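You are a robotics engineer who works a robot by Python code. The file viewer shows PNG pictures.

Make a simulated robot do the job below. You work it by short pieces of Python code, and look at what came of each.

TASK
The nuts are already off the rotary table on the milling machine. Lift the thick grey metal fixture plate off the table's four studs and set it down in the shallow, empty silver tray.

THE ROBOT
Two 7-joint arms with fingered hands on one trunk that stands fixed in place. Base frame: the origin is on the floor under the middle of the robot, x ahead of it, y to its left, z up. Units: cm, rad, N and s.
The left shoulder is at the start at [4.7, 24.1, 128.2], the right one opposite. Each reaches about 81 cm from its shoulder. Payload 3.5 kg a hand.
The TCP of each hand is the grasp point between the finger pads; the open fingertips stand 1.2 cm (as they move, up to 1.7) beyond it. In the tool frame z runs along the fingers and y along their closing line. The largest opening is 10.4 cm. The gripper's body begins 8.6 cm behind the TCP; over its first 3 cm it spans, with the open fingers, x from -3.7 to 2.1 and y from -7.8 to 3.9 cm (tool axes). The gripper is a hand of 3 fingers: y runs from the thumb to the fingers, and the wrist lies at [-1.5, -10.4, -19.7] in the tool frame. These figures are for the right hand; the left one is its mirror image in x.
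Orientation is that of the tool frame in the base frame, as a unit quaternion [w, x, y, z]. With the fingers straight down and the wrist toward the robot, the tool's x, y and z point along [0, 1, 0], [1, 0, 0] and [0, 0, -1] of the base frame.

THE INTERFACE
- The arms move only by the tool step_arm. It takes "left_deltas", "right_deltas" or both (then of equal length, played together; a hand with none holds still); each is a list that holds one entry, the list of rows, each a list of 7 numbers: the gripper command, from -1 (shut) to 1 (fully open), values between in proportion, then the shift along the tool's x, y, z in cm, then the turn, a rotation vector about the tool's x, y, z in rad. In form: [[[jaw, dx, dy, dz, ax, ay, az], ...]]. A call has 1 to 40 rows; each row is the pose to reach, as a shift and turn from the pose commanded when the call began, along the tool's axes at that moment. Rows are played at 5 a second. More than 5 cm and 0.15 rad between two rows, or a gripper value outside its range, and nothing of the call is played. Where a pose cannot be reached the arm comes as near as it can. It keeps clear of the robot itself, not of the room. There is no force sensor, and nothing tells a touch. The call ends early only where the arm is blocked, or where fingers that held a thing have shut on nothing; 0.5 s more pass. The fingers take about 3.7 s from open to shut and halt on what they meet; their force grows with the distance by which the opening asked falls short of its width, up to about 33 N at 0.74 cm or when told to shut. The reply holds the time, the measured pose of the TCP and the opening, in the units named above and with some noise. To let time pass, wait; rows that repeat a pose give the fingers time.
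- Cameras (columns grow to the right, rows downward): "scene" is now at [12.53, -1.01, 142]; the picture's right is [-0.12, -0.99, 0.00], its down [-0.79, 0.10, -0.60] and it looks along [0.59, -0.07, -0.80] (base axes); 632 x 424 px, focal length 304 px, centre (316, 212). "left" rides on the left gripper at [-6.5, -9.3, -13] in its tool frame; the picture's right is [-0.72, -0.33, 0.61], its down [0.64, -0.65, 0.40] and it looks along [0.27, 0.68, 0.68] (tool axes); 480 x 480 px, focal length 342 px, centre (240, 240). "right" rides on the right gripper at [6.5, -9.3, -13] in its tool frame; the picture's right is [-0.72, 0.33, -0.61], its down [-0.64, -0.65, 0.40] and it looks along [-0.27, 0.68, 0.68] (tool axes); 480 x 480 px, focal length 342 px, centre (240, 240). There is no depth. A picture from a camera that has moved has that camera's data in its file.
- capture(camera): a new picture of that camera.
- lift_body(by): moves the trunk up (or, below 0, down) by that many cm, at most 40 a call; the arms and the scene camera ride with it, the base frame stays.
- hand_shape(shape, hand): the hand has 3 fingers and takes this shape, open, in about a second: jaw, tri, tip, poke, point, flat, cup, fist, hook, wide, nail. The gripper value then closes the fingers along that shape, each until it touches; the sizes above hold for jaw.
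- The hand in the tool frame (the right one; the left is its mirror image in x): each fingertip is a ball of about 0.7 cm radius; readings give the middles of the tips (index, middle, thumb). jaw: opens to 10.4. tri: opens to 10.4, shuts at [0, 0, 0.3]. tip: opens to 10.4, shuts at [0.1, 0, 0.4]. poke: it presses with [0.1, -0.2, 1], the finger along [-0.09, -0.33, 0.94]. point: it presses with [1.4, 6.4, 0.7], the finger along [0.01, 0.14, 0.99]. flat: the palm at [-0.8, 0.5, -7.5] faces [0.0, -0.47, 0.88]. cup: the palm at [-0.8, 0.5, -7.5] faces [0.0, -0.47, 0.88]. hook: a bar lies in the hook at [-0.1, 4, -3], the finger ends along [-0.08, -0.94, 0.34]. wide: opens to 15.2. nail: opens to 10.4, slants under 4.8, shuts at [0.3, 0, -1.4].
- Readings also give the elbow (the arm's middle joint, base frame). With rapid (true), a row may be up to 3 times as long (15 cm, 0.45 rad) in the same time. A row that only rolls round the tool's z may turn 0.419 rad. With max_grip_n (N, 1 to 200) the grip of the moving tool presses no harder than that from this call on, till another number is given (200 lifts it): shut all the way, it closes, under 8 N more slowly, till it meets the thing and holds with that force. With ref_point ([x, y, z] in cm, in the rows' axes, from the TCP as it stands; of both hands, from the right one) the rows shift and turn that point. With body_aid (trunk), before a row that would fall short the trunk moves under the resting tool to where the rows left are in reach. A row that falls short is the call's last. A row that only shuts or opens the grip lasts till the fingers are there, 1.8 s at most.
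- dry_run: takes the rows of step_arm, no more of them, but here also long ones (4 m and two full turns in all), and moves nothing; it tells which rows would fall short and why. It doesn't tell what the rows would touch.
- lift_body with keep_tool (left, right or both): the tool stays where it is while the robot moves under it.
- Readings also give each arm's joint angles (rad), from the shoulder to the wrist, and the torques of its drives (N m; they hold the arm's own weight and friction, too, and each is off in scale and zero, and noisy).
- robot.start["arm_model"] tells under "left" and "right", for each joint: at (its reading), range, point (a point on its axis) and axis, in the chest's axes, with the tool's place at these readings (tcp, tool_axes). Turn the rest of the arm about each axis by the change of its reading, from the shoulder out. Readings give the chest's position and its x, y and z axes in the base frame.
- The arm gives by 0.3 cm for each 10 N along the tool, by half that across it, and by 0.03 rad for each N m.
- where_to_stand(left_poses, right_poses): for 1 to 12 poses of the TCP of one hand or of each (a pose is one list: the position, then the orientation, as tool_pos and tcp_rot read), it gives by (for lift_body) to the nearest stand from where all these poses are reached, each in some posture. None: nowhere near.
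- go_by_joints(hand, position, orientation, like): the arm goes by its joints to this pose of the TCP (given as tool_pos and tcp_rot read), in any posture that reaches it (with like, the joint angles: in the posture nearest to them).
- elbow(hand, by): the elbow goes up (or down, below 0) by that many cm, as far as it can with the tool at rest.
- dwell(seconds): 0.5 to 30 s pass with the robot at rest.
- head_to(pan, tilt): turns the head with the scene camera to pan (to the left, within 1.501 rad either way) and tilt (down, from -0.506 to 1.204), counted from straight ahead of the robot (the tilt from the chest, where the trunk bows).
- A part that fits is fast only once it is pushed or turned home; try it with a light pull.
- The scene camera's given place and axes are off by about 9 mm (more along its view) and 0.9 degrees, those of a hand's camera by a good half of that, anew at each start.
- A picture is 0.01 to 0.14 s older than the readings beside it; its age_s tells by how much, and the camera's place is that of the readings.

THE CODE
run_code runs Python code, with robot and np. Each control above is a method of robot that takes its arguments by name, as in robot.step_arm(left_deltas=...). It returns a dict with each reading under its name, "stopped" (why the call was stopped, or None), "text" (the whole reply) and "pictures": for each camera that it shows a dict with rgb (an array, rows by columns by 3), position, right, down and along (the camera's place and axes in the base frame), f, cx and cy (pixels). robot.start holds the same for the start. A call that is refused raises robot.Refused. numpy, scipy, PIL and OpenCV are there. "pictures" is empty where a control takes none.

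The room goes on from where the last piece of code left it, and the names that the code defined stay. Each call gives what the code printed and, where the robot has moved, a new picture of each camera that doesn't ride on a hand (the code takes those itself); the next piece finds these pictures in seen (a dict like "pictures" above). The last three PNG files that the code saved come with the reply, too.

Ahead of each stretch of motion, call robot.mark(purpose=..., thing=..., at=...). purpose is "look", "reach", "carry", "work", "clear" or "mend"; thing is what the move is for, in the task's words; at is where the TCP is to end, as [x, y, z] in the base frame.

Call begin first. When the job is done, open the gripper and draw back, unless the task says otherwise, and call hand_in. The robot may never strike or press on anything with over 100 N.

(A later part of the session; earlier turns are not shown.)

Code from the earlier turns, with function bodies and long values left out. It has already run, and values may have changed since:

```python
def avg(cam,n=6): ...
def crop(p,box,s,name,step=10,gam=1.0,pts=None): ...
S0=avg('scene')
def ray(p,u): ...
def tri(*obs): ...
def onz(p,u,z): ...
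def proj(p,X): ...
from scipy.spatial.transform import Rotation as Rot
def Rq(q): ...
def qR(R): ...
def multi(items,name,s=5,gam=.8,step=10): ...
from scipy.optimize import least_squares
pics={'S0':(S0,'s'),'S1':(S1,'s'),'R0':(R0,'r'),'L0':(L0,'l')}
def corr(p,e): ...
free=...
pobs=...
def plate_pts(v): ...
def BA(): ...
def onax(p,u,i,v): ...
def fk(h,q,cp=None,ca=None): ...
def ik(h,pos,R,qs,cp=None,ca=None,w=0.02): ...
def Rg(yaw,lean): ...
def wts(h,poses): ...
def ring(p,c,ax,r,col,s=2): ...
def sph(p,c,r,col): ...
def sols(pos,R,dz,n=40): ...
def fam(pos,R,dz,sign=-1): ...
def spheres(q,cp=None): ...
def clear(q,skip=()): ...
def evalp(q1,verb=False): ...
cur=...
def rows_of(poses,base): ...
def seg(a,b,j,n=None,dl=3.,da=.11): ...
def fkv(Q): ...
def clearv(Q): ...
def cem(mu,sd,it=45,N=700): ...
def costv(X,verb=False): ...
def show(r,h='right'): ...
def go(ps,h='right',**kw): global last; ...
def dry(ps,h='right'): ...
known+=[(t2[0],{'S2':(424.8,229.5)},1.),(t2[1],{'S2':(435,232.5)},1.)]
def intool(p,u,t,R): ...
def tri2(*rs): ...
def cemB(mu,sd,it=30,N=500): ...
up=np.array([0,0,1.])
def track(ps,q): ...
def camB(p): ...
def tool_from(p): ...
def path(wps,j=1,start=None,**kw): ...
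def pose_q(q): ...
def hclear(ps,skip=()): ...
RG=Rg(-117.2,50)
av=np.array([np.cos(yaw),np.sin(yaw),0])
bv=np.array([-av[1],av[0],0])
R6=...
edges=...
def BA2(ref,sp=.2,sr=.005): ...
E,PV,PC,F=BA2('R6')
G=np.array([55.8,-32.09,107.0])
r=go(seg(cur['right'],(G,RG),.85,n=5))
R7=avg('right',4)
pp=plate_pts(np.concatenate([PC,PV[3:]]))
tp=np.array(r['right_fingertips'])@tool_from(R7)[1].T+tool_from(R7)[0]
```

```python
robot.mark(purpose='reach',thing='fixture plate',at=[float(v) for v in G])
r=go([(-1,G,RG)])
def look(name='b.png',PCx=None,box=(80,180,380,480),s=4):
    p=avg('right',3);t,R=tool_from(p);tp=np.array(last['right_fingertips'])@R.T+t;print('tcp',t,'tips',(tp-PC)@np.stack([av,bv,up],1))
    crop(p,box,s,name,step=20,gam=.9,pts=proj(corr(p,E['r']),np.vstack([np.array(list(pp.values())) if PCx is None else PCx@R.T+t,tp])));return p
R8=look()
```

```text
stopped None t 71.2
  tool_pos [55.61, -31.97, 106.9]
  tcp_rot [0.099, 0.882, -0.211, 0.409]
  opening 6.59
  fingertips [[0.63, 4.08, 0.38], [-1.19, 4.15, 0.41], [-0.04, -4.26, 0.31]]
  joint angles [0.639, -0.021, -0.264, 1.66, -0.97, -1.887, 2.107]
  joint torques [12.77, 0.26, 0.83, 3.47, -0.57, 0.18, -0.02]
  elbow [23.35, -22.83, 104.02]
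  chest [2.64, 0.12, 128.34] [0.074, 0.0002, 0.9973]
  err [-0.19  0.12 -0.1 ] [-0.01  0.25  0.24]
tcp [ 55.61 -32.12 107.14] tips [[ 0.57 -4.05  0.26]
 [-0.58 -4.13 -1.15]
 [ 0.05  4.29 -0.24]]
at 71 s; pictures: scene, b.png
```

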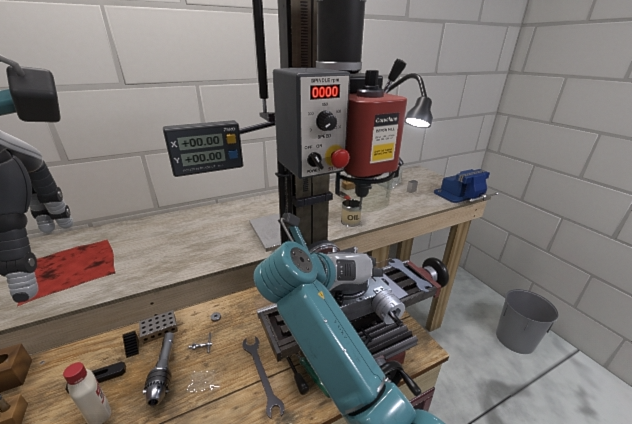

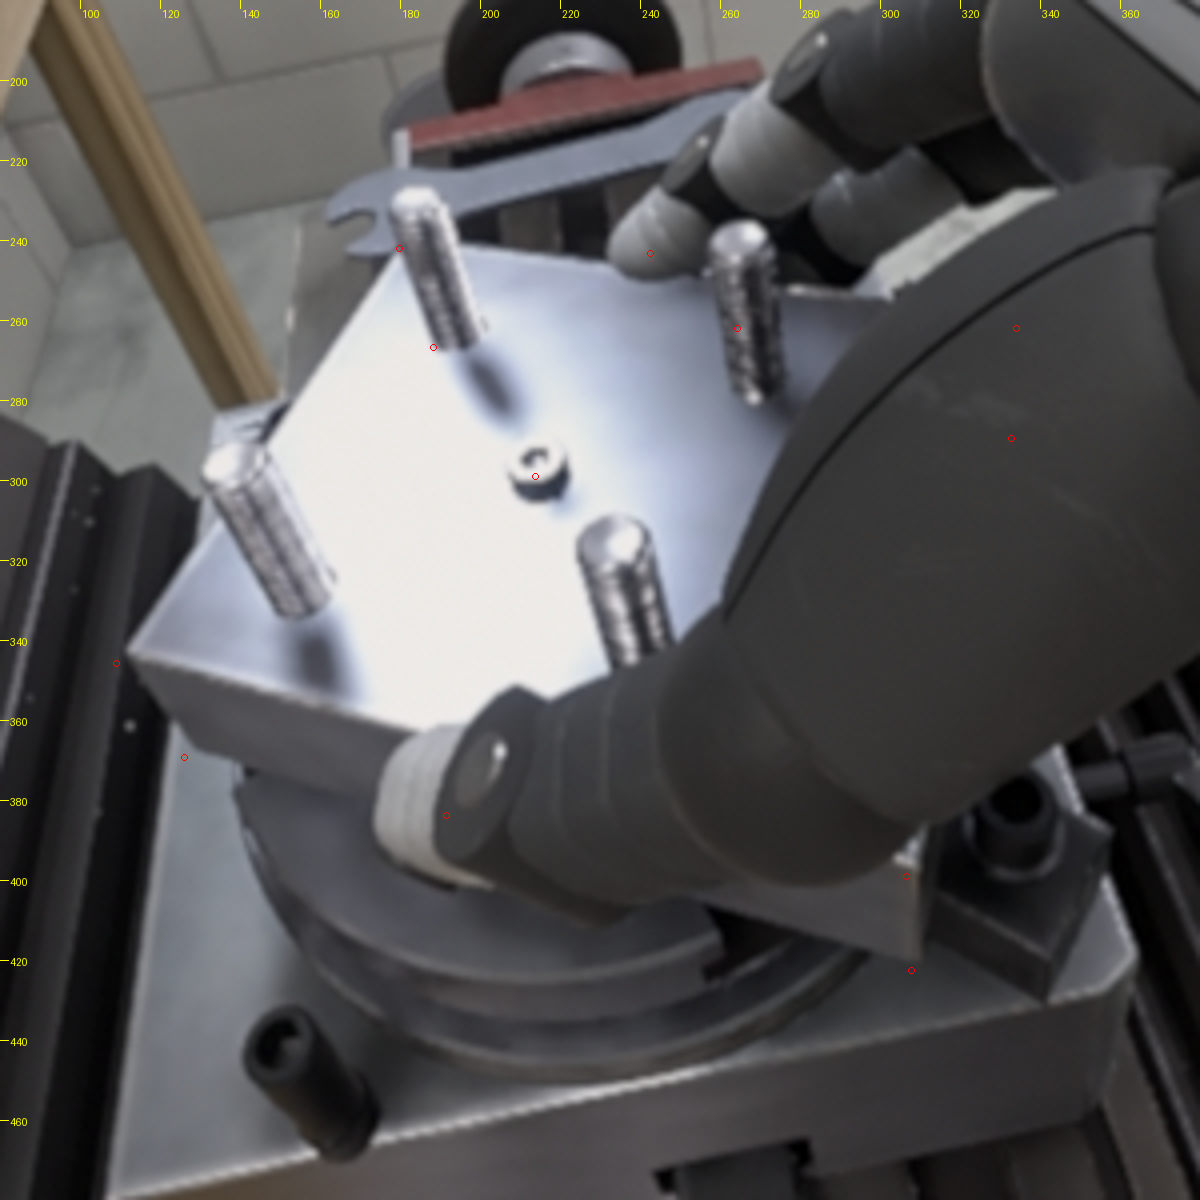

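```python
tg,Rgr=tool_from(R7);PT7=(np.array(list(pp.values()))-tg)@Rgr   # plate corners in the tool frame
robot.mark(purpose='carry',thing='fixture plate',at=[float(v) for v in G+5.4*up])
r=go([(-1,G+h*up,RG) for h in (.2,.5,.85,1.2,1.6,2.0)])
R9=look(PCx=PT7)
```

```text
stopped None t 72.7
  tool_pos [55.77, -32.09, 108.57]
  tcp_rot [0.098, 0.883, -0.213, 0.406]
  opening 6.33
  fingertips [[0.51, 4.09, 0.36], [-1.23, 4.18, 0.37], [-0.27, -4.27, 0.3]]
  joint angles [0.675, -0.026, -0.257, 1.672, -0.979, -1.915, 2.061]
  joint torques [18.12, 1.43, 0.97, 4.66, -1.24, 1.39, 0.15]
  elbow [23.97, -22.64, 105.06]
  chest [2.74, -0.0, 128.4] [0.0742, 0.0002, 0.9972]
  err [-0.03  0.   -0.43] [0.27 0.55 0.07]
tcp [ 55.81 -32.16 108.72] tips [[ 0.66 -4.01  1.75]
 [-0.46 -4.1   0.42]
 [ 0.11  4.35  1.17]]
at 73 s; pictures: scene, b.png
```

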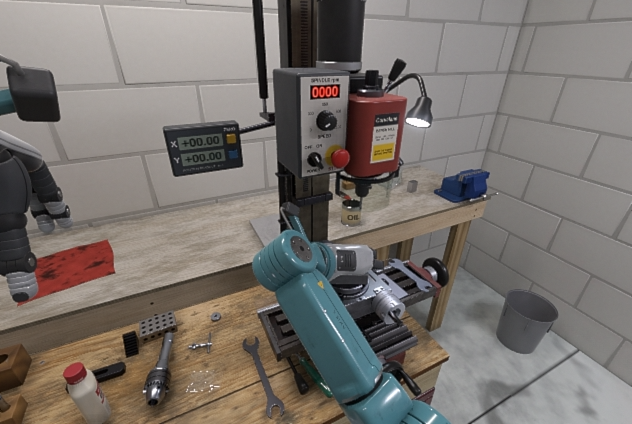

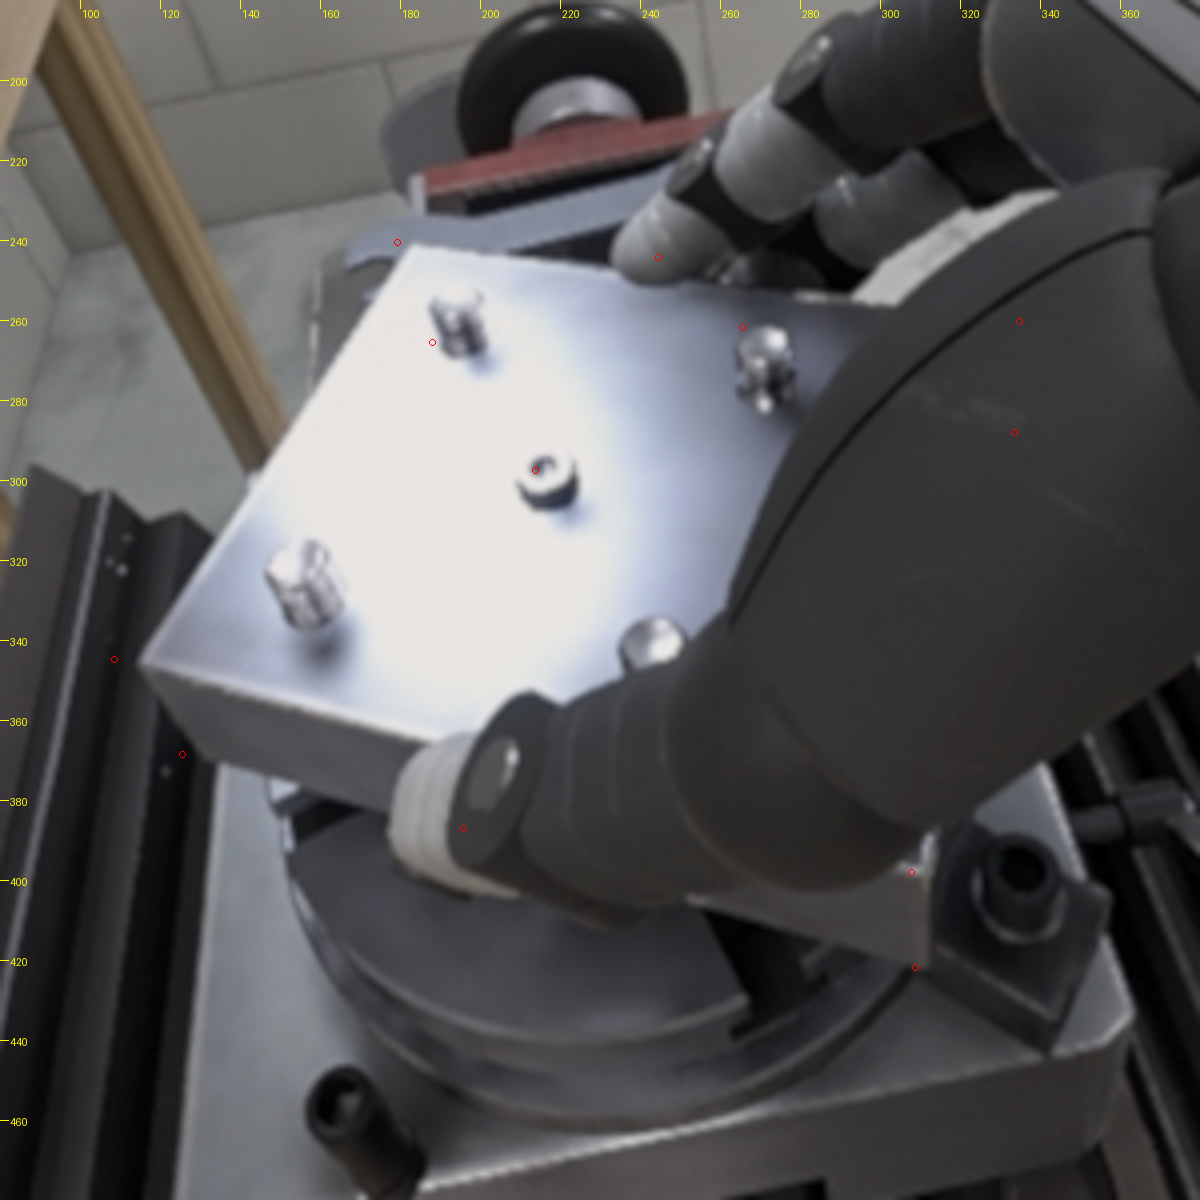

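```python
r=go([(-1,G+h*up,RG) for h in (2.3,2.8,3.3,3.8,4.3,4.8,5.3,5.7)])
R10=look(PCx=PT7)
```

```text
stopped None t 74.7
  tool_pos [55.77, -32.04, 112.55]
  tcp_rot [0.1, 0.883, -0.213, 0.406]
  opening 6.34
  fingertips [[0.51, 4.09, 0.36], [-1.23, 4.18, 0.37], [-0.06, -4.18, 0.3]]
  joint angles [0.756, -0.019, -0.267, 1.696, -0.984, -1.979, 1.979]
  joint torques [17.23, -0.5, 0.02, 4.24, -0.8, 1.24, 0.15]
  elbow [25.92, -22.84, 106.51]
  chest [2.73, -0.01, 128.39] [0.0741, 0.0001, 0.9972]
  err [-0.03  0.05 -0.15] [ 0.07  0.6  -0.02]
tcp [ 55.81 -32.14 112.59] tips [[ 0.66 -3.99  5.63]
 [-0.46 -4.09  4.3 ]
 [ 0.22  4.28  5.21]]
at 75 s; pictures: scene, b.png
```

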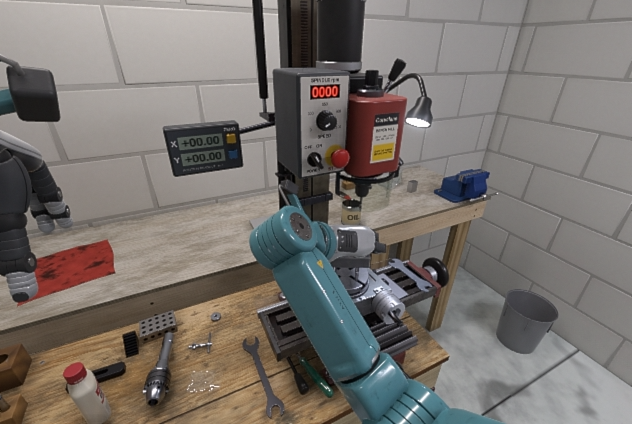

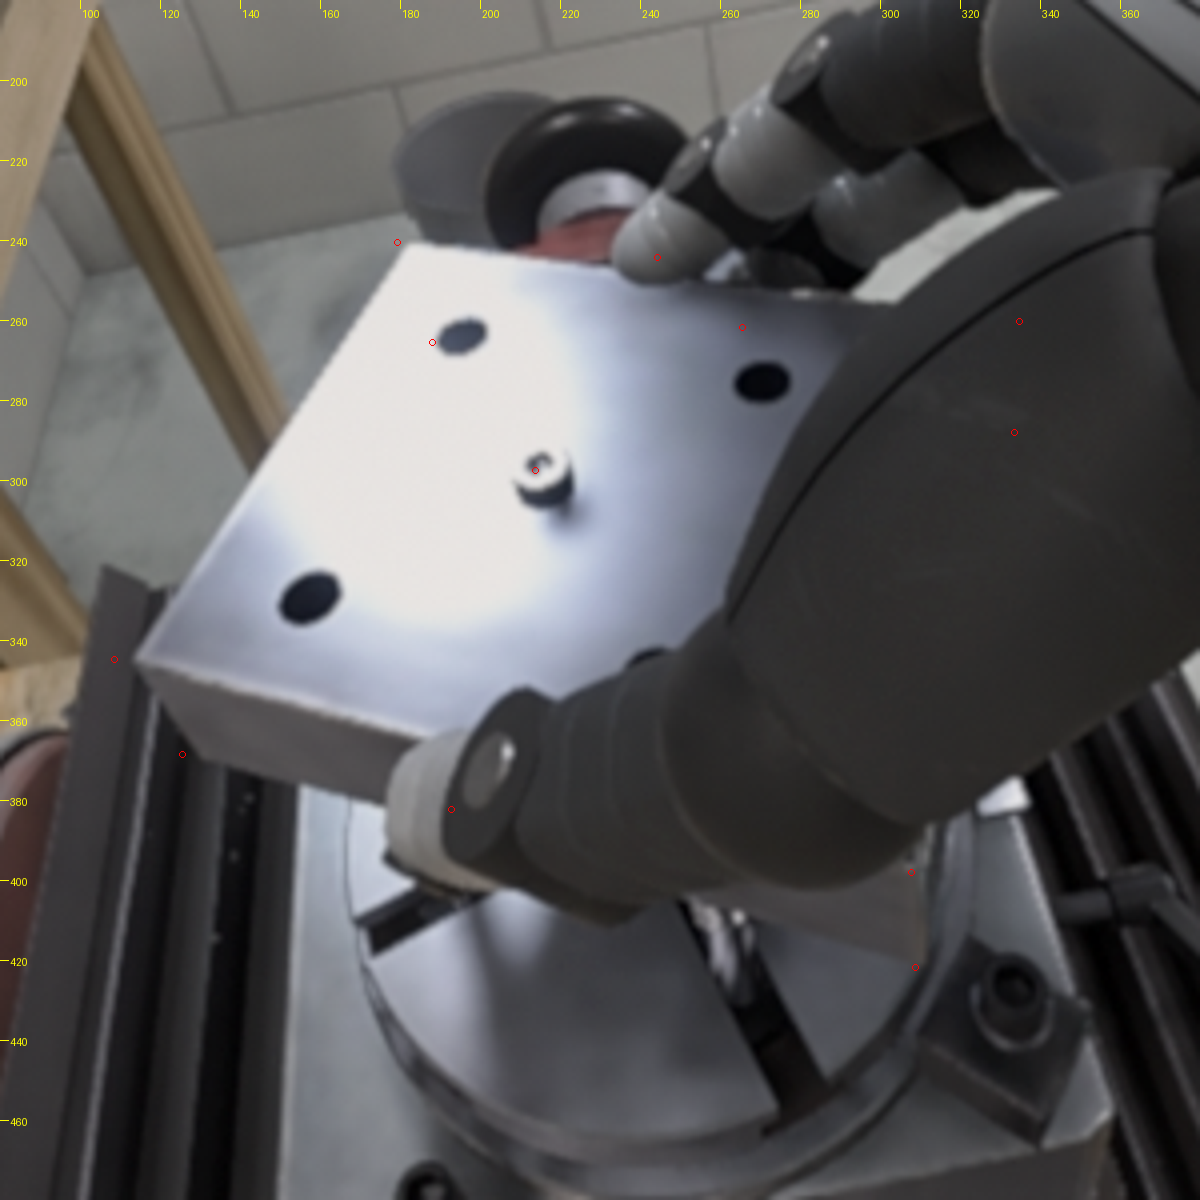

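```python
robot.mark(purpose='look',thing='silver tray',at=[float(v) for v in cur['right'][0]])
r=robot.head_to(pan=0.1,tilt=0.95);show(r)
S6=avg('scene');L6=avg('left',4);S6c=corr(S6,E['s']);L6c=corr(L6,E['l']);S0c=corr(S0,E['s'])
zt=87.2;TRC=np.array([onz(S0c,u,zt) for u in [(189.6,245),(254.8,223.7),(269,261.8),(198.3,287.6)]]);print(TRC,TRC.mean(0))
u=proj(S6c,TRC);b=tuple(int(v) for v in np.r_[u.min(0)-10,u.max(0)+10]);crop(S6,b,10,'a.png',gam=1.2,pts=u)
from scipy.interpolate import PchipInterpolator
def spline(W,dl=2.2,dy=5.):
    W=np.array(W,float);d=np.maximum(np.linalg.norm(np.diff(W[:,:3],axis=0),axis=1)/dl,np.abs(np.diff(W[:,3]))/dy);s=np.r_[0,np.cumsum(d)];f=PchipInterpolator(s,W)
    n=int(np.ceil(s[-1]))+3;v=np.ones(n);v[:3]=[.25,.5,.75];v[-3:]=[.75,.5,.25];return f(np.cumsum(v)/v.sum()*s[-1])
L_=G+5.7*up
W=[list(L_)+[-117.2],list(L_-7.2*av+.2*up)+[-114],[48,-20,111.5,-78],[47.5,-5,106,-35],[46.2,8,98,4],[45.9,12.8,92.5,16]]
sp=spline(W);ps=[(-1,w_[:3],Rg(w_[3],50)) for w_ in sp];print(len(ps));print(sp[:10])
print([hclear([p_],skip=('studs',))[::3] for p_ in ps]);dry(ps)
```

```text
stopped None t 76.0
  tool_pos [55.77, -32.06, 112.5]
  tcp_rot [0.1, 0.883, -0.213, 0.406]
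  opening 6.34
  fingertips [[0.51, 4.09, 0.36], [-1.23, 4.18, 0.37], [0.02, -4.35, 0.31]]
  joint angles [0.754, -0.019, -0.267, 1.696, -0.984, -1.979, 1.979]
  joint torques [17.35, -0.2, 0.17, 4.19, -0.79, 1.24, 0.16]
  elbow [25.92, -22.84, 106.51]
  chest [2.74, -0.04, 128.39] [0.0742, -0.0002, 0.9972]
[[48.72 20.95 87.2 ]
 [52.59  7.41 87.2 ]
 [42.81  4.58 87.2 ]
 [38.89 18.12 87.2 ]] [45.75 12.76 87.2 ]
34
[[  55.18  -31.86  112.73 -117.17]
 [  53.93  -31.4   112.79 -116.98]
 [  52.13  -30.68  112.85 -116.4 ]
 [  50.22  -29.69  112.89 -115.22]
 [  49.34  -28.65  112.9  -113.78]
 [  49.01  -27.58  112.85 -111.23]
 [  48.74  -26.48  112.74 -107.26]
 [  48.52  -25.35  112.58 -102.25]
 [  48.36  -24.18  112.37  -96.57]
 [  48.22  -22.96  112.12  -90.6 ]]
[(0.0, 'box'), (0.3, 'box'), (1.2, 'box'), (3.2, 'box'), (4.7, 'stop'), (5.3, 'rot'), (5.1, 'rot'), (4.8, 'rot'), (4.4, 'rot'), (4.0, 'rot'), (3.5, 'rot'), (3.0, 'rot'), (3.0, 'rot'), (3.7, 'rot'), (4.8, 'rot'), (5.8, 'rot'), (7.3, 'rot'), (8.9, 'table'), (8.2, 'table'), (7.7, 'table'), (7.7, 'table'), (8.3, 'table'), (8.9, 'table'), (9.8, 'table'), (10.1, 'table'), (10.4, 'table'), (10.9, 'table'), (11.1, 'table'), (10.7, 'bench'), (9.3, 'bench'), (7.7, 'bench'), (6.4, 'bench'), (5.5, 'bench'), (5.1, 'bench')]
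every row is in reach
right fingertips at the last pose, as now bent (base frame): [[49.5, 14.5, 92.6], [49.9, 13.5, 91.3], [41.5, 11.8, 92.3]]
at 76 s; pictures: scene, a.png
```

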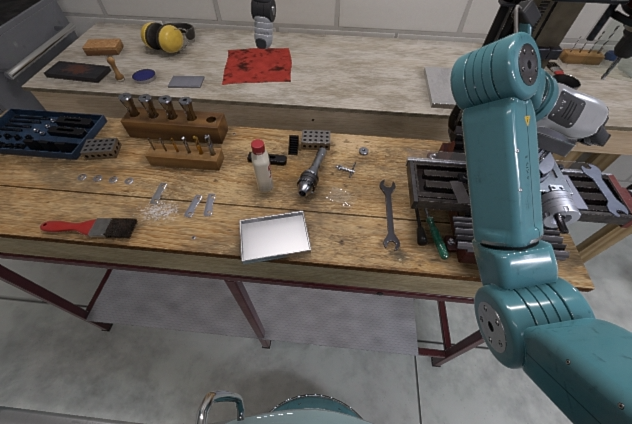

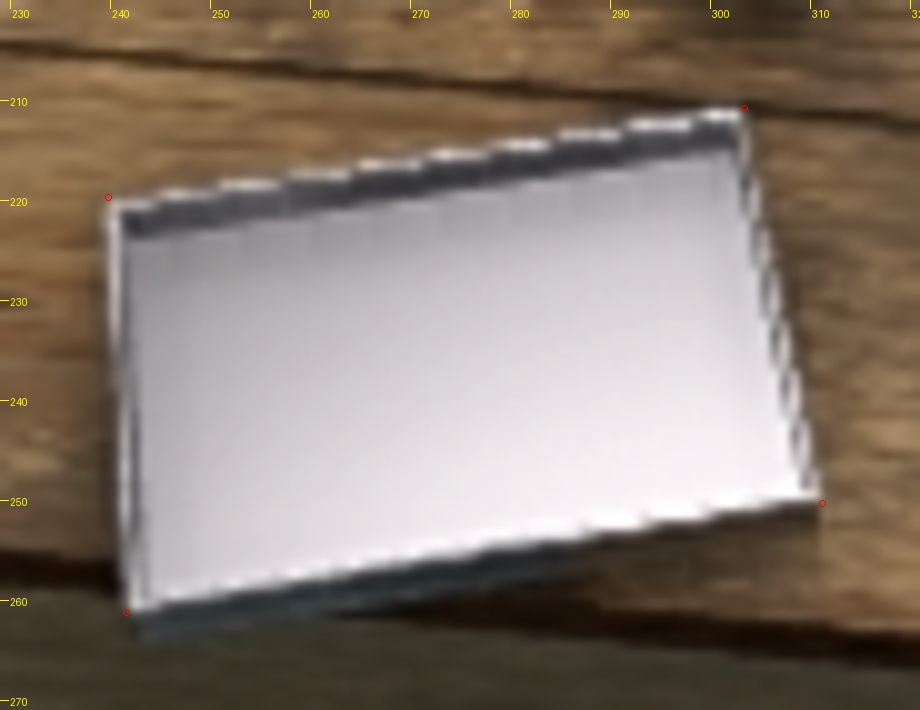

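```python
Rchk=avg('right',3);dd=np.abs(Rchk['rgb'][240:400,110:300].astype(int)-R10['rgb'][240:400,110:300]).mean();print('in-hand change',dd)
if dd<6:
    robot.mark(purpose='carry',thing='fixture plate',at=[45.8,12.8,88.2])
    r=go(ps)
R11=look(PCx=PT7,box=(0,130,480,480),s=2.5)
S7=avg('scene',4);crop(S7,(225,180,345,280),9,'a.png',gam=1)
```

```text
in-hand change 5.394714912280702
stopped None t 83.2
  tool_pos [45.8, 12.82, 92.57]
  tcp_rot [-0.336, 0.546, 0.724, 0.255]
  opening 6.34
  fingertips [[0.51, 4.09, 0.36], [-1.08, 4.19, 0.43], [-0.06, -4.24, 0.38]]
  joint angles [0.688, 0.202, -1.045, 1.477, 0.764, -0.618, 0.934]
  joint torques [14.39, -3.68, 4.73, 5.36, 0.17, 1.68, 0.2]
  elbow [23.08, -27.29, 104.62]
  chest [2.74, -0.02, 128.36] [0.0743, 0.0, 0.9972]
  err [-0.1   0.02  0.07] [-0.07 -0.16 -0.11]
tcp [45.9  12.8  92.56] tips [[-26.75  38.78 -14.41]
 [-26.01  38.14 -15.67]
 [-32.58  32.83 -14.87]]
at 83 s; pictures: scene, b.png, a.png
```

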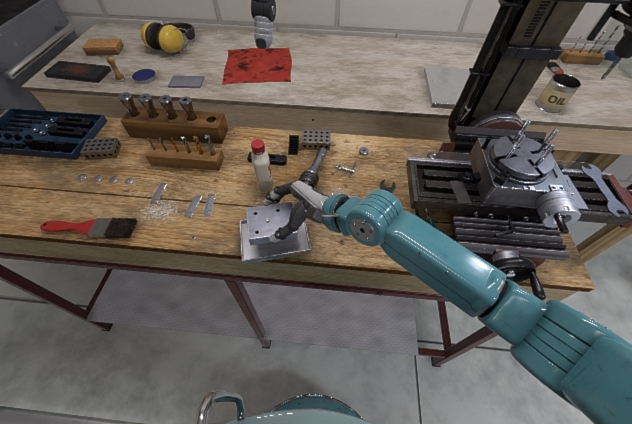

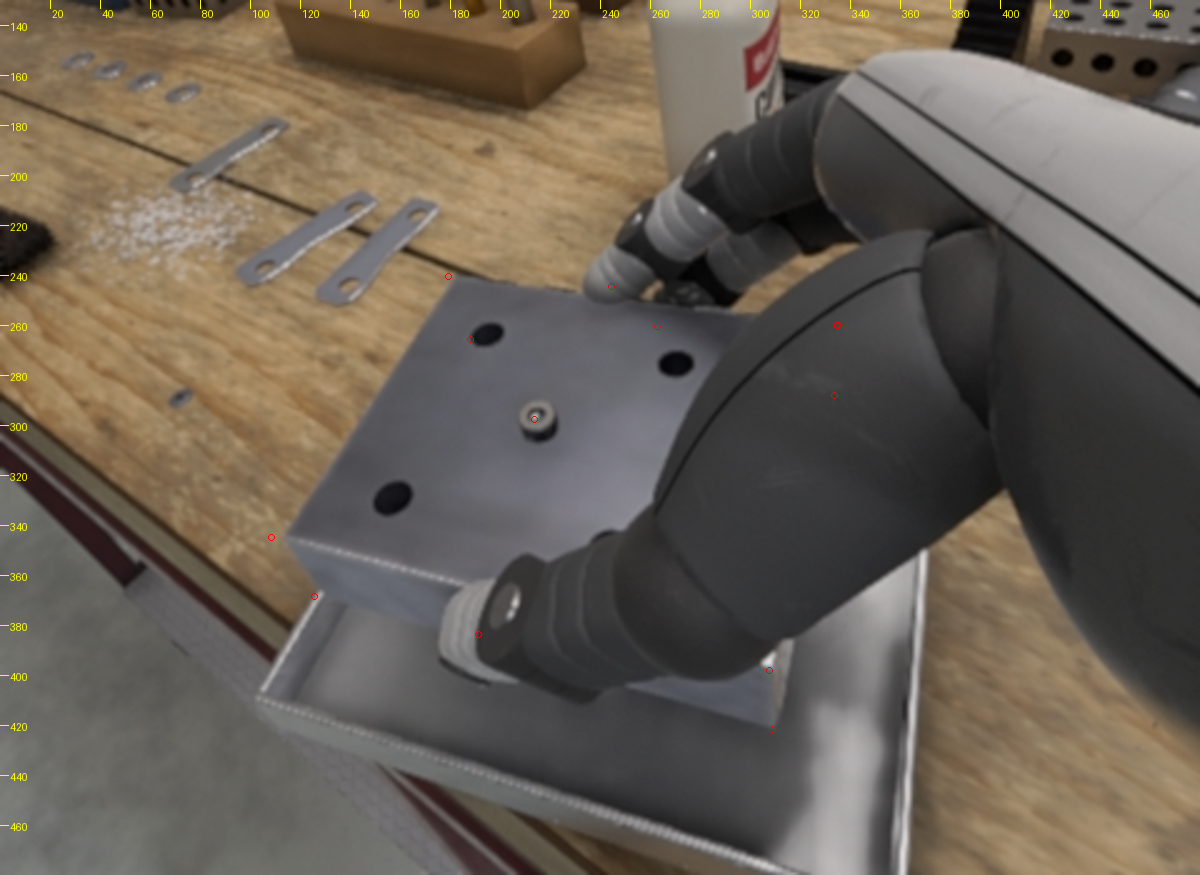

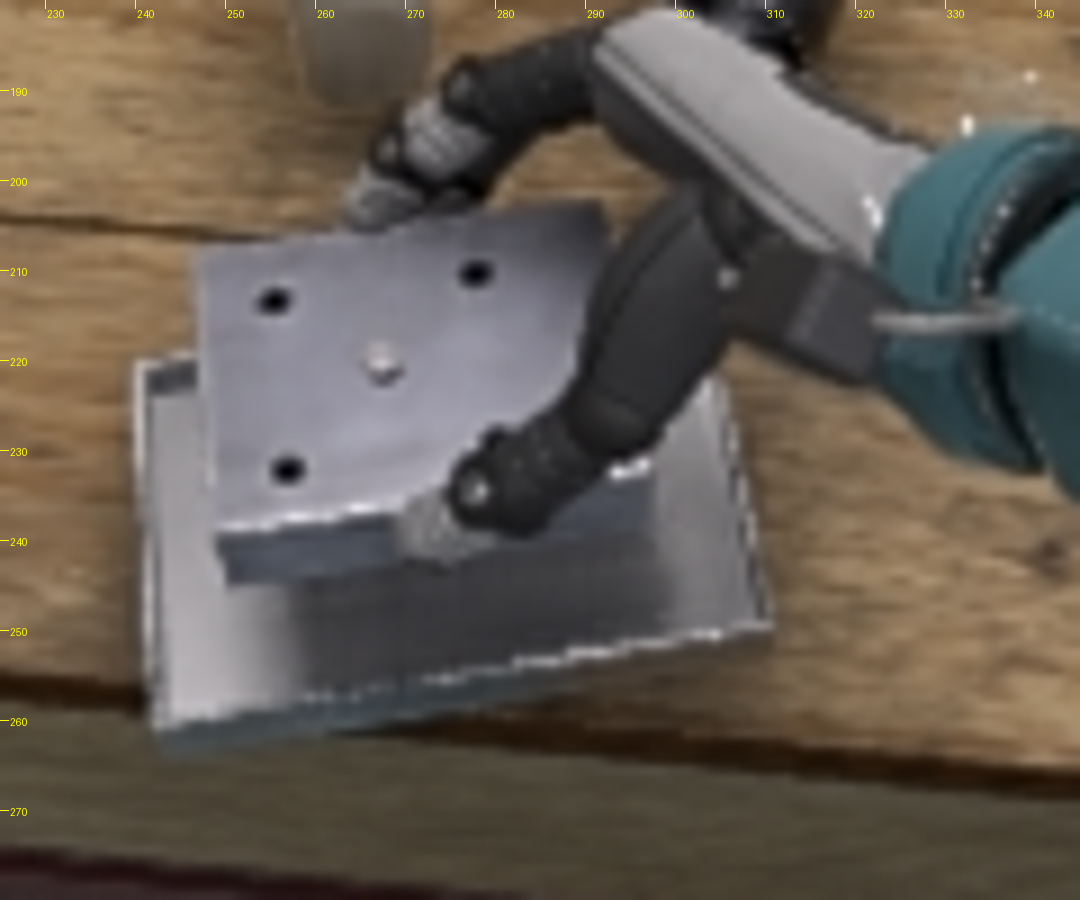

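```python
L7=avg('left',4)
crop(L7,(345,330,480,480),7,'a.png',gam=.9)
crop(R11,(90,225,230,445),5,'b.png',gam=.8)
crop(R11,(250,330,390,480),7,'c.png',gam=.8)
```

```text
at 83 s; pictures: a.png, b.png, c.png
```

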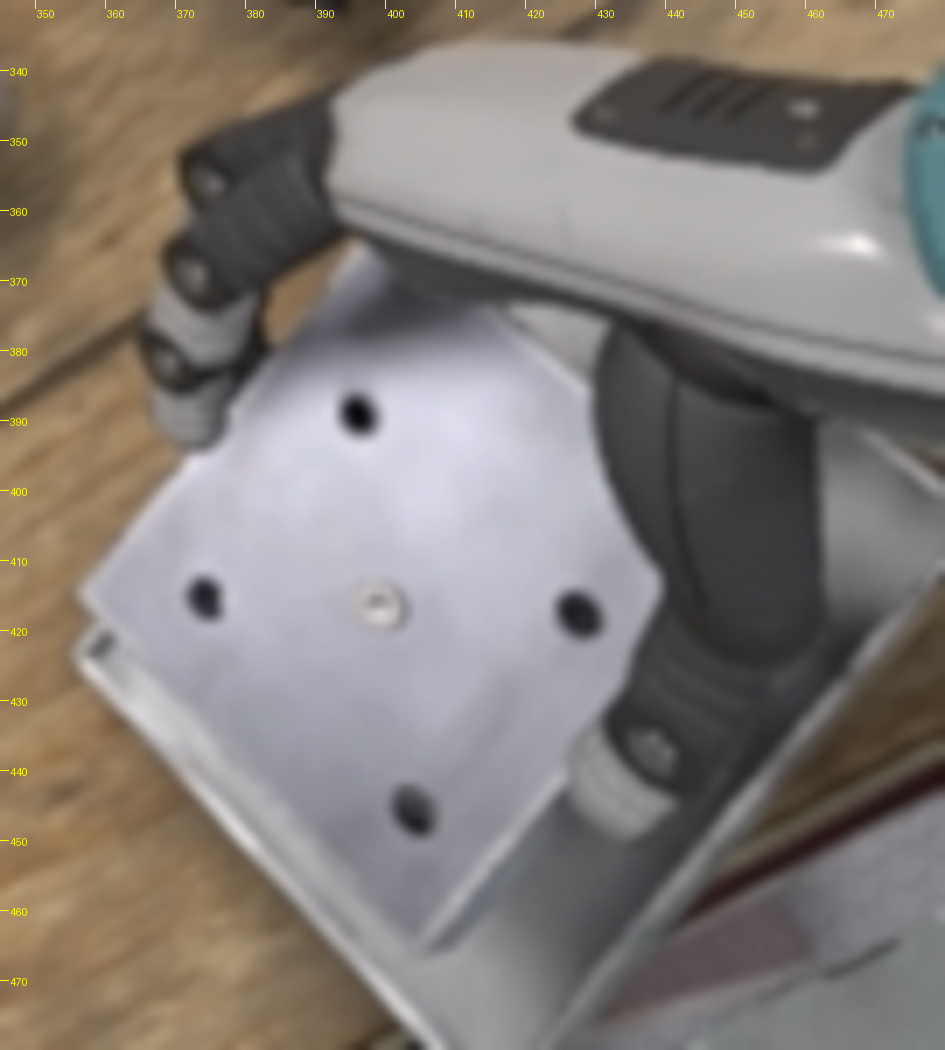

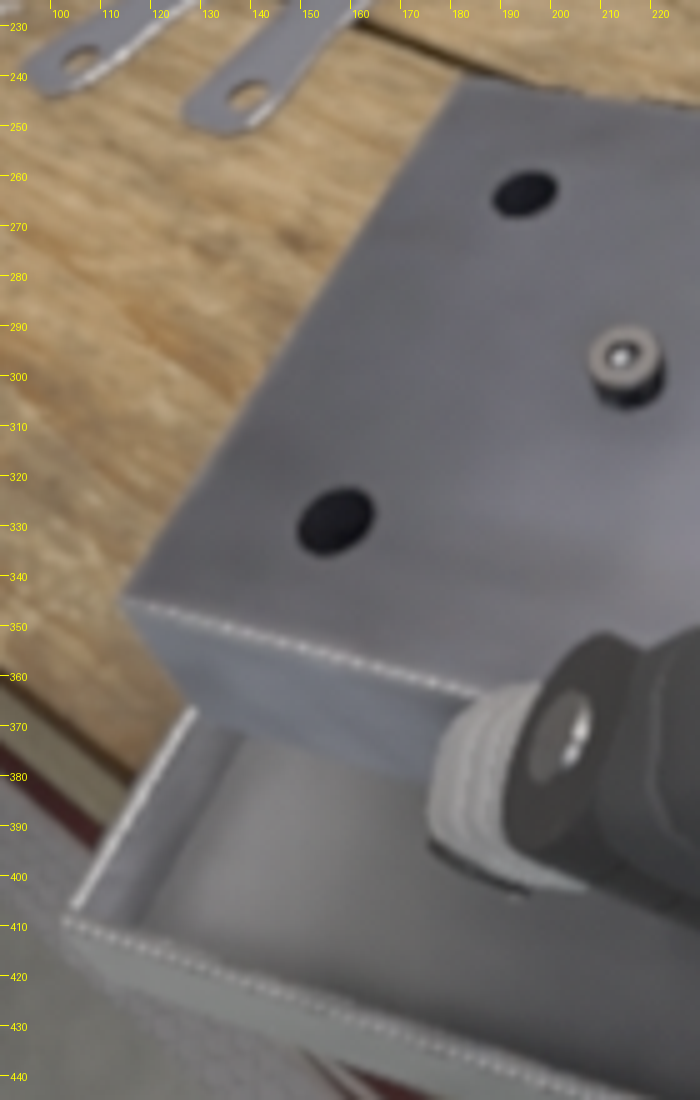

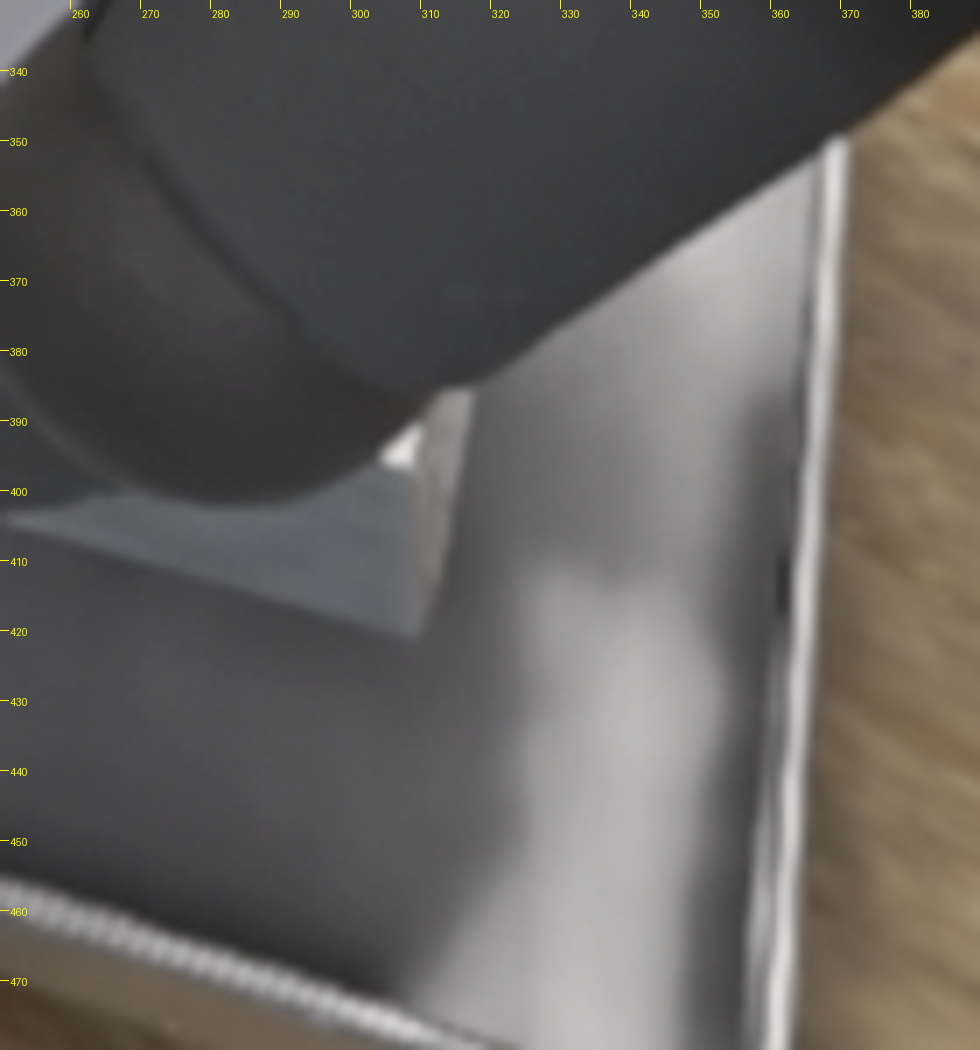

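```python
def pl_model(v):
    c=v[:3];R=Rot.from_euler('ZYX',v[3:6]).as_matrix();L,W,T,ho,hp=v[6:11]
    d={'FL':(L/2,W/2,0),'FR':(L/2,-W/2,0),'NL':(-L/2,W/2,0),'NR':(-L/2,-W/2,0),'hFL':(ho+hp,hp,0),'hFR':(ho+hp,-hp,0),'hNL':(ho-hp,hp,0),'hNR':(ho-hp,-hp,0)}
    for k in ('FL','FR','NL','NR'):d[k+'b']=(d[k][0],d[k][1],-T)
    return {k:c+R@np.array(p) for k,p in d.items()}
def tr_model(v):
    c=v[:3];R=Rot.from_euler('Z',v[3]).as_matrix().reshape(3,3);L,W,H=v[4:7]
    d={'tFL':(W/2,L/2,0),'tFR':(W/2,-L/2,0),'tNL':(-W/2,L/2,0),'tNR':(-W/2,-L/2,0),'tNLb':(-W/2,L/2,-H)}
    return {k:c+R@np.array(p) for k,p in d.items()}
def fit(views,ref,tipsr):
    ks=list(views);t,Rt=tool_from(views[ref][0])
    x0=np.r_[t,np.radians(106),0,0,9.36,7.47,2.22,.78,2.22,45.75,12.76,87.2,np.radians(16),14.1,10.2,1.5,np.zeros(6*len(ks))]
    def res(x,verb=False):
        M={**pl_model(x[:11]),**tr_model(x[11:18])};o=[(x[6:11]-x0[6:11])/[.08,.08,.08,.2,.1],x[18:]/np.concatenate([[.1]*3+[.004]*3 if k==ref else [.3]*3+[.005]*3 for k in ks])]
        for i,k in enumerate(ks):
            p,c,ob,ed=views[k];C=corr(corr(p,E[c]),x[18+6*i:24+6*i])
            for n,u in ob.items():
                e=proj(C,M[n])-u;o.append(e/(.3 if n[0]=='h' else .5))
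                if verb and abs(e).max()>1:print('res',k,n,e)
            for a,b,u in ed:
                A=proj(C,M[a]);B=proj(C,M[b]);d=(B-A)/np.linalg.norm(B-A);w=np.array(u)-A;e=d[0]*w[1]-d[1]*w[0];o.append([e/.6])
                if verb and abs(e)>1:print('res',k,a,b,e)
        return np.concatenate(o)
    x=least_squares(res,x0,loss='soft_l1').x;res(x,True)
    print('plate',x[:3],np.degrees(x[3:6]),x[6:11]);print('tray',x[11:14],np.degrees(x[14]),x[15:18]);print('cam',x[18:].reshape(-1,6)[:,:3].ravel())
    Rr=Rot.from_euler('Z',x[14]).as_matrix().reshape(3,3);M=pl_model(x[:11])
    for k in ('FLb','NLb','FRb','NRb'):print(k,(M[k]-x[11:14])@Rr)
    print('tips in tray frame',(np.array(tipsr)@Rt.T+t-x[11:14])@Rr)
    return x
trS={'tFL':(239.7,220),'tNL':(241.6,261),'tNR':(311,249.8),'tFR':(303.3,210.6),'tNLb':(243,264.3)}
trL={'tFL':(355.3,424),'tFR':(414.5,349.4)};edL=[('tFL','tNL',(405.7,479.7)),('tNL','tNR',(424.3,479.7)),('tNL','tNR',(479.9,409.3)),('tFR','tNR',(479.9,399.1))]
plR={'FR':(181.7,240.3),'FL':(113.7,345),'FLb':(130,369),'NL':(309.5,397.3),'NLb':(309.7,421.3),'hFR':(195,263.7),'hFL':(157.3,329.3),'hNR':(270.3,275.3)}
views={'S':(S7,'s',{'FR':(246.6,208.1),'NR':(292,202.2),'FL':(249.1,239.1),'NL':(297.4,232.2),'FLb':(250.3,245.2),'hFR':(255.4,213.3),'hNR':(277.9,210.2),'hFL':(256.9,232.1),**trS},[]),
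'L':(L7,'l',{'FR':(356,414.6),'FL':(404.7,465.7),'hFR':(374.1,415.4),'hNR':(396.3,389.1),'hFL':(404,445.9),'hNL':(427.9,417.7),**trL},edL),
'R':(R11,'r',{**plR,'tNL':(102.3,409),'tNLb':(112,422.5)},[('tFL','tNL',(127.5,366.5)),('tFR','tNR',(371.5,350)),('tFR','tNR',(362.7,479)),('tNL','tNR',(250,461)),('tNL','tNR',(312,480))])}
X=fit(views,'R',last['right_fingertips'])
```

```text
res L FR [2.18 1.43]
res L tNL tNR -1.8812178124348122
res R FR [-0.59  3.96]
res R tNL [-0.81  1.15]
res R tNL tNR 1.256393527798842
plate [46.   12.92 92.32] [106.17  -0.87  -0.08] [9.35 7.33 2.23 0.77 2.27]
tray [45.93 12.92 87.08] 16.599067639558214 [14.15 10.06  1.61]
cam [-0.03 -0.11 -0.02 -0.21 -0.04 -0.11  0.01  0.03  0.01]
FLb [-3.56  4.71  3.08]
NLb [-3.63 -4.63  2.93]
FRb [3.77 4.66 3.09]
NRb [ 3.7  -4.69  2.94]
tips in tray frame [[ 4.03  0.46  5.65]
 [ 4.13 -0.52  4.39]
 [-4.3   0.19  5.19]]
at 83 s; pictures: none, as the robot has not moved
```

```python
pl_model0=pl_model
def pl_model(v):
    d=pl_model0(v);R=Rot.from_euler('ZYX',v[3:6]).as_matrix()
    for k in d:
        if k[0]=='h':d[k]=d[k]+R[:,1]*.18
    return d
X=fit(views,'R',last['right_fingertips'])
```

```text
res L tNL tNR -1.4621857223473285
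res R tNL [-0.86  1.14]
res R tNL tNR 1.1588031899498503
plate [46.05 12.92 92.45] [106.24  -1.01  -0.6 ] [9.32 7.49 2.31 0.72 2.25]
tray [45.85 12.86 87.22] 16.597376430290627 [14.06  9.98  1.61]
cam [-0.   -0.1   0.05 -0.07  0.03 -0.05  0.    0.01 -0.  ]
FLb [-3.48  4.73  2.97]
NLb [-3.54 -4.59  2.8 ]
FRb [4.01 4.68 3.04]
NRb [ 3.95 -4.64  2.88]
tips in tray frame [[ 4.13  0.5   5.5 ]
 [ 4.22 -0.48  4.24]
 [-4.21  0.23  5.04]]
at 83 s; pictures: none, as the robot has not moved
```

```python
ty=np.radians(16.5);tx_=np.array([np.cos(ty),np.sin(ty),0]);tl=np.array([-tx_[1],tx_[0],0])
RP=Rot.from_rotvec(np.radians(1.3)*tl-np.radians(1.0)*tx_).as_matrix()@Rg(16.3,50)
P1=cur['right'][0]-.7*tx_
ps=[(-1,cur['right'][0]-.7*tx_*s-h*up,cur['right'][1]@Rot.from_rotvec(s*Rot.from_matrix(cur['right'][1].T@RP).as_rotvec()).as_matrix()) for s,h in ((.25,.4),(.6,1.1),(.9,1.9),(1,2.6),(1,3.2),(1,3.6))]
robot.mark(purpose='carry',thing='fixture plate',at=[float(v) for v in P1-4.5*up])
r=go(ps)
R12=avg('right',3);S8=avg('scene',4);L8=avg('left',4)
crop(R12,(40,210,400,480),3.5,'b.png',step=20,gam=.8);crop(S8,(225,180,345,280),9,'a.png');crop(L8,(345,330,480,480),7,'c.png',gam=.9)
```

```text
stopped None t 84.8
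  tool_pos [45.16, 12.71, 89.05]
  tcp_rot [-0.338, 0.551, 0.725, 0.239]
  opening 6.34
  fingertips [[0.51, 4.09, 0.36], [-1.08, 4.19, 0.43], [-0.02, -4.28, 0.26]]
  joint angles [0.663, 0.188, -1.073, 1.4, 0.784, -0.571, 0.887]
  joint torques [14.2, -3.27, 4.3, 5.22, 0.28, 1.81, 0.1]
  elbow [22.24, -27.02, 104.04]
  chest [2.74, -0.01, 128.36] [0.0743, 0.0001, 0.9972]
  err [-0.07  0.11  0.15] [-0.17  0.15 -0.08]
at 85 s; pictures: scene, b.png, a.png, c.png
```

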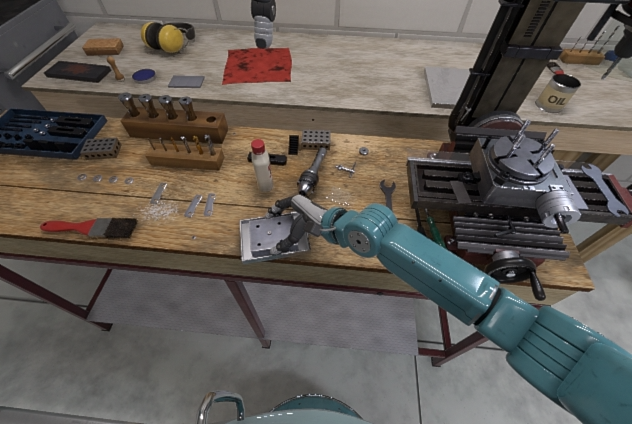

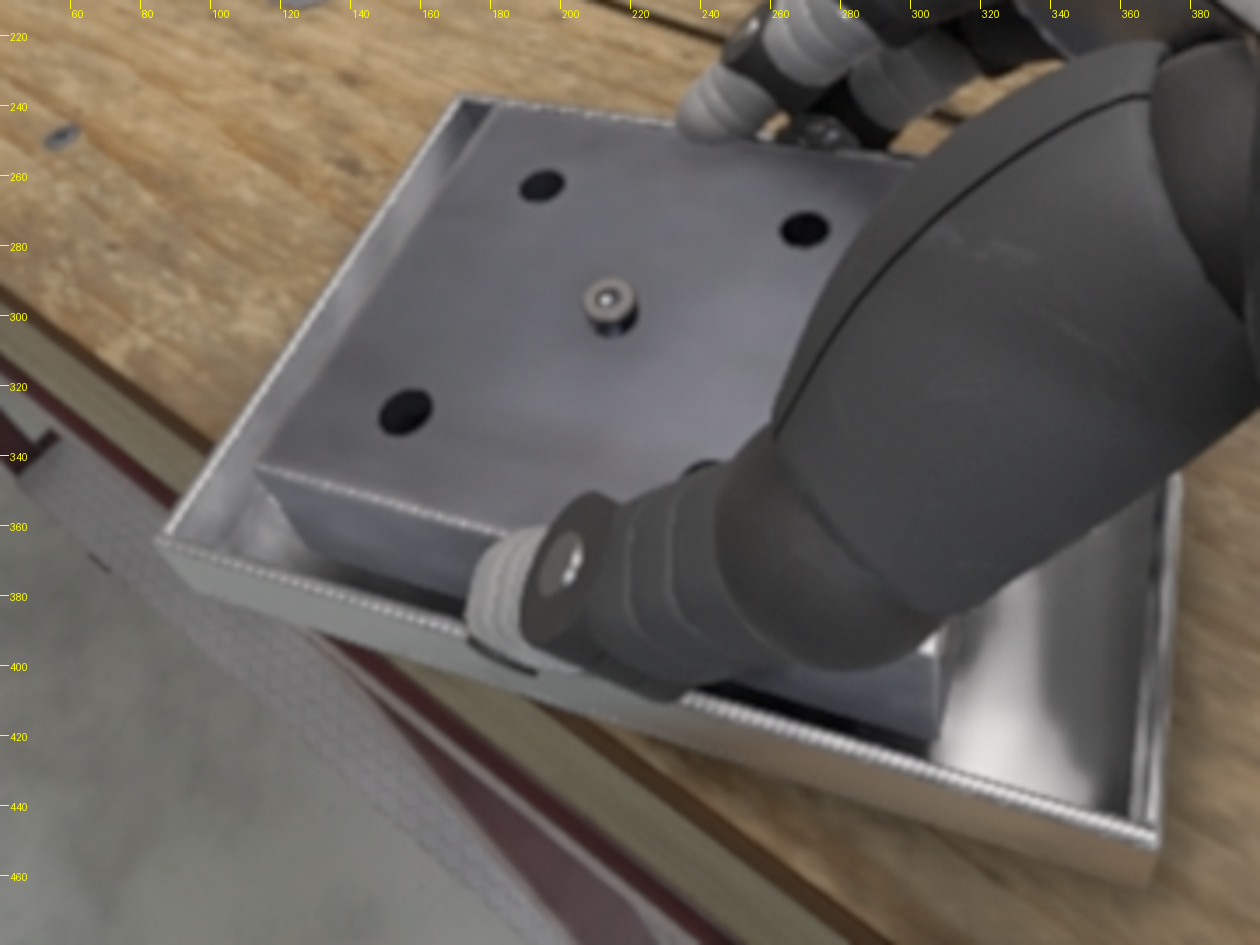

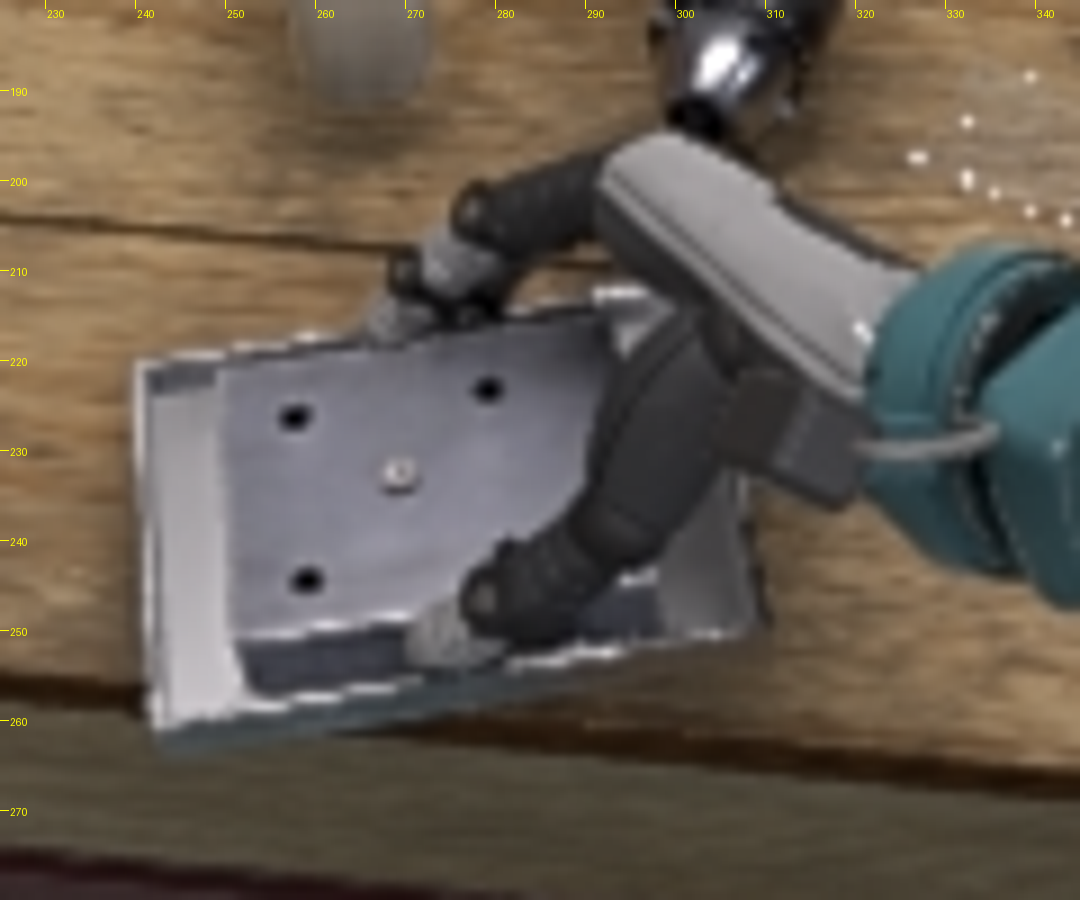

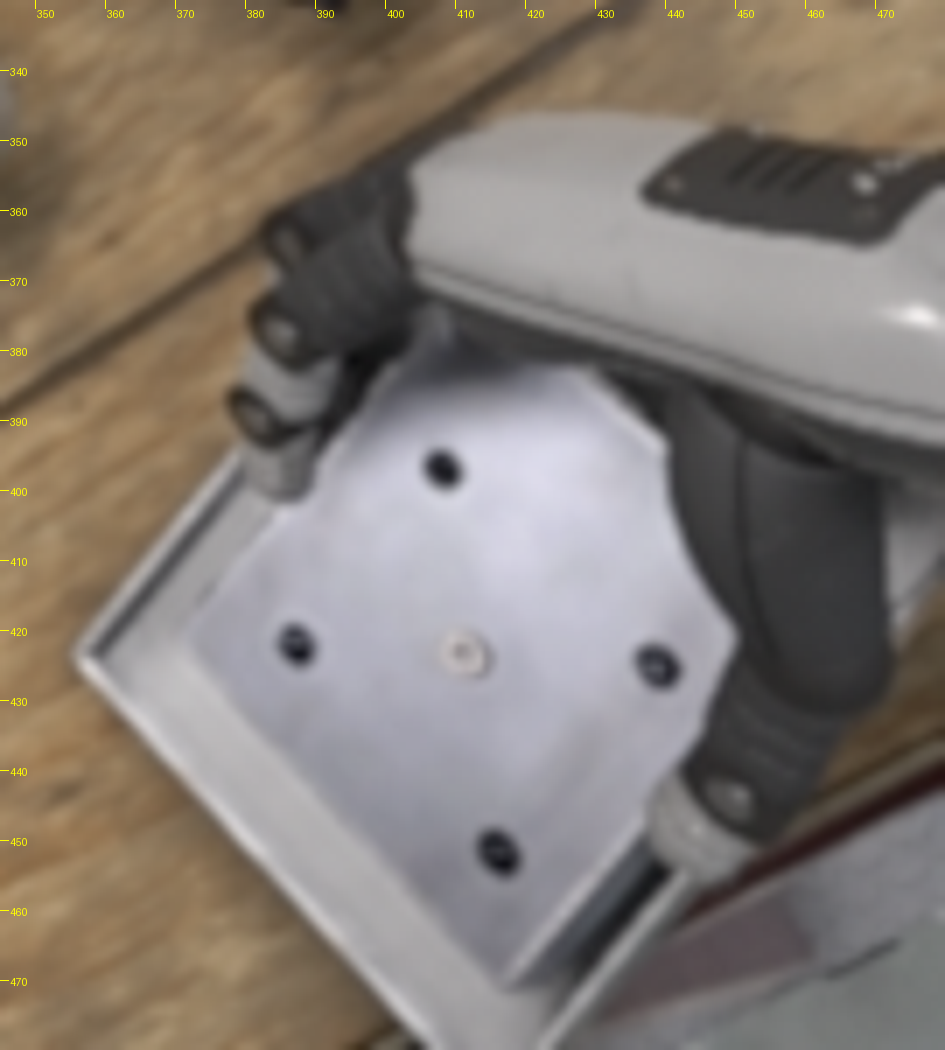

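```python
views={'S':(S8,'s',{'hFR':(257.8,226.3),'hNR':(279.2,223.2),'hFL':(259.1,244.4),**trS},[]),
'L':(L8,'l',{'hFR':(387.3,422.1),'hNR':(408.3,397.1),'hFL':(416.3,451.9),'hNL':(439,425.1),**trL},edL),
'R':(R12,'r',{'FR':(181.1,239.4),'FL':(112.6,343.4),'FLb':(129.1,367.4),'NL':(308,396.6),'NLb':(308.6,421.7),'hFR':(194.9,263.1),'hFL':(156,327.7),'hNR':(269.7,275.4),'tFL':(170.6,236.6),'tNL':(84.3,364.9),'tNR':(371.4,452.3),'tNLb':(95.7,379.1)},[])}
X=fit(views,'R',last['right_fingertips'])
```

```text
res L tNL tNR -1.5215529615523664
plate [45.18 12.85 89.05] [105.99   0.23   1.34] [9.35 7.46 2.32 0.73 2.24]
tray [45.75 12.87 87.29] 16.605578681575672 [14.05  9.98  1.52]
cam [-0.02 -0.04  0.07 -0.04  0.04 -0.1   0.01  0.01  0.  ]
FLb [-4.28  4.85 -0.5 ]
NLb [-4.38 -4.5  -0.46]
FRb [ 3.17  4.77 -0.67]
NRb [ 3.07 -4.58 -0.63]
tips in tray frame [[ 3.38  0.65  1.86]
 [ 3.44 -0.34  0.62]
 [-5.    0.27  1.74]]
at 85 s; pictures: none, as the robot has not moved
```

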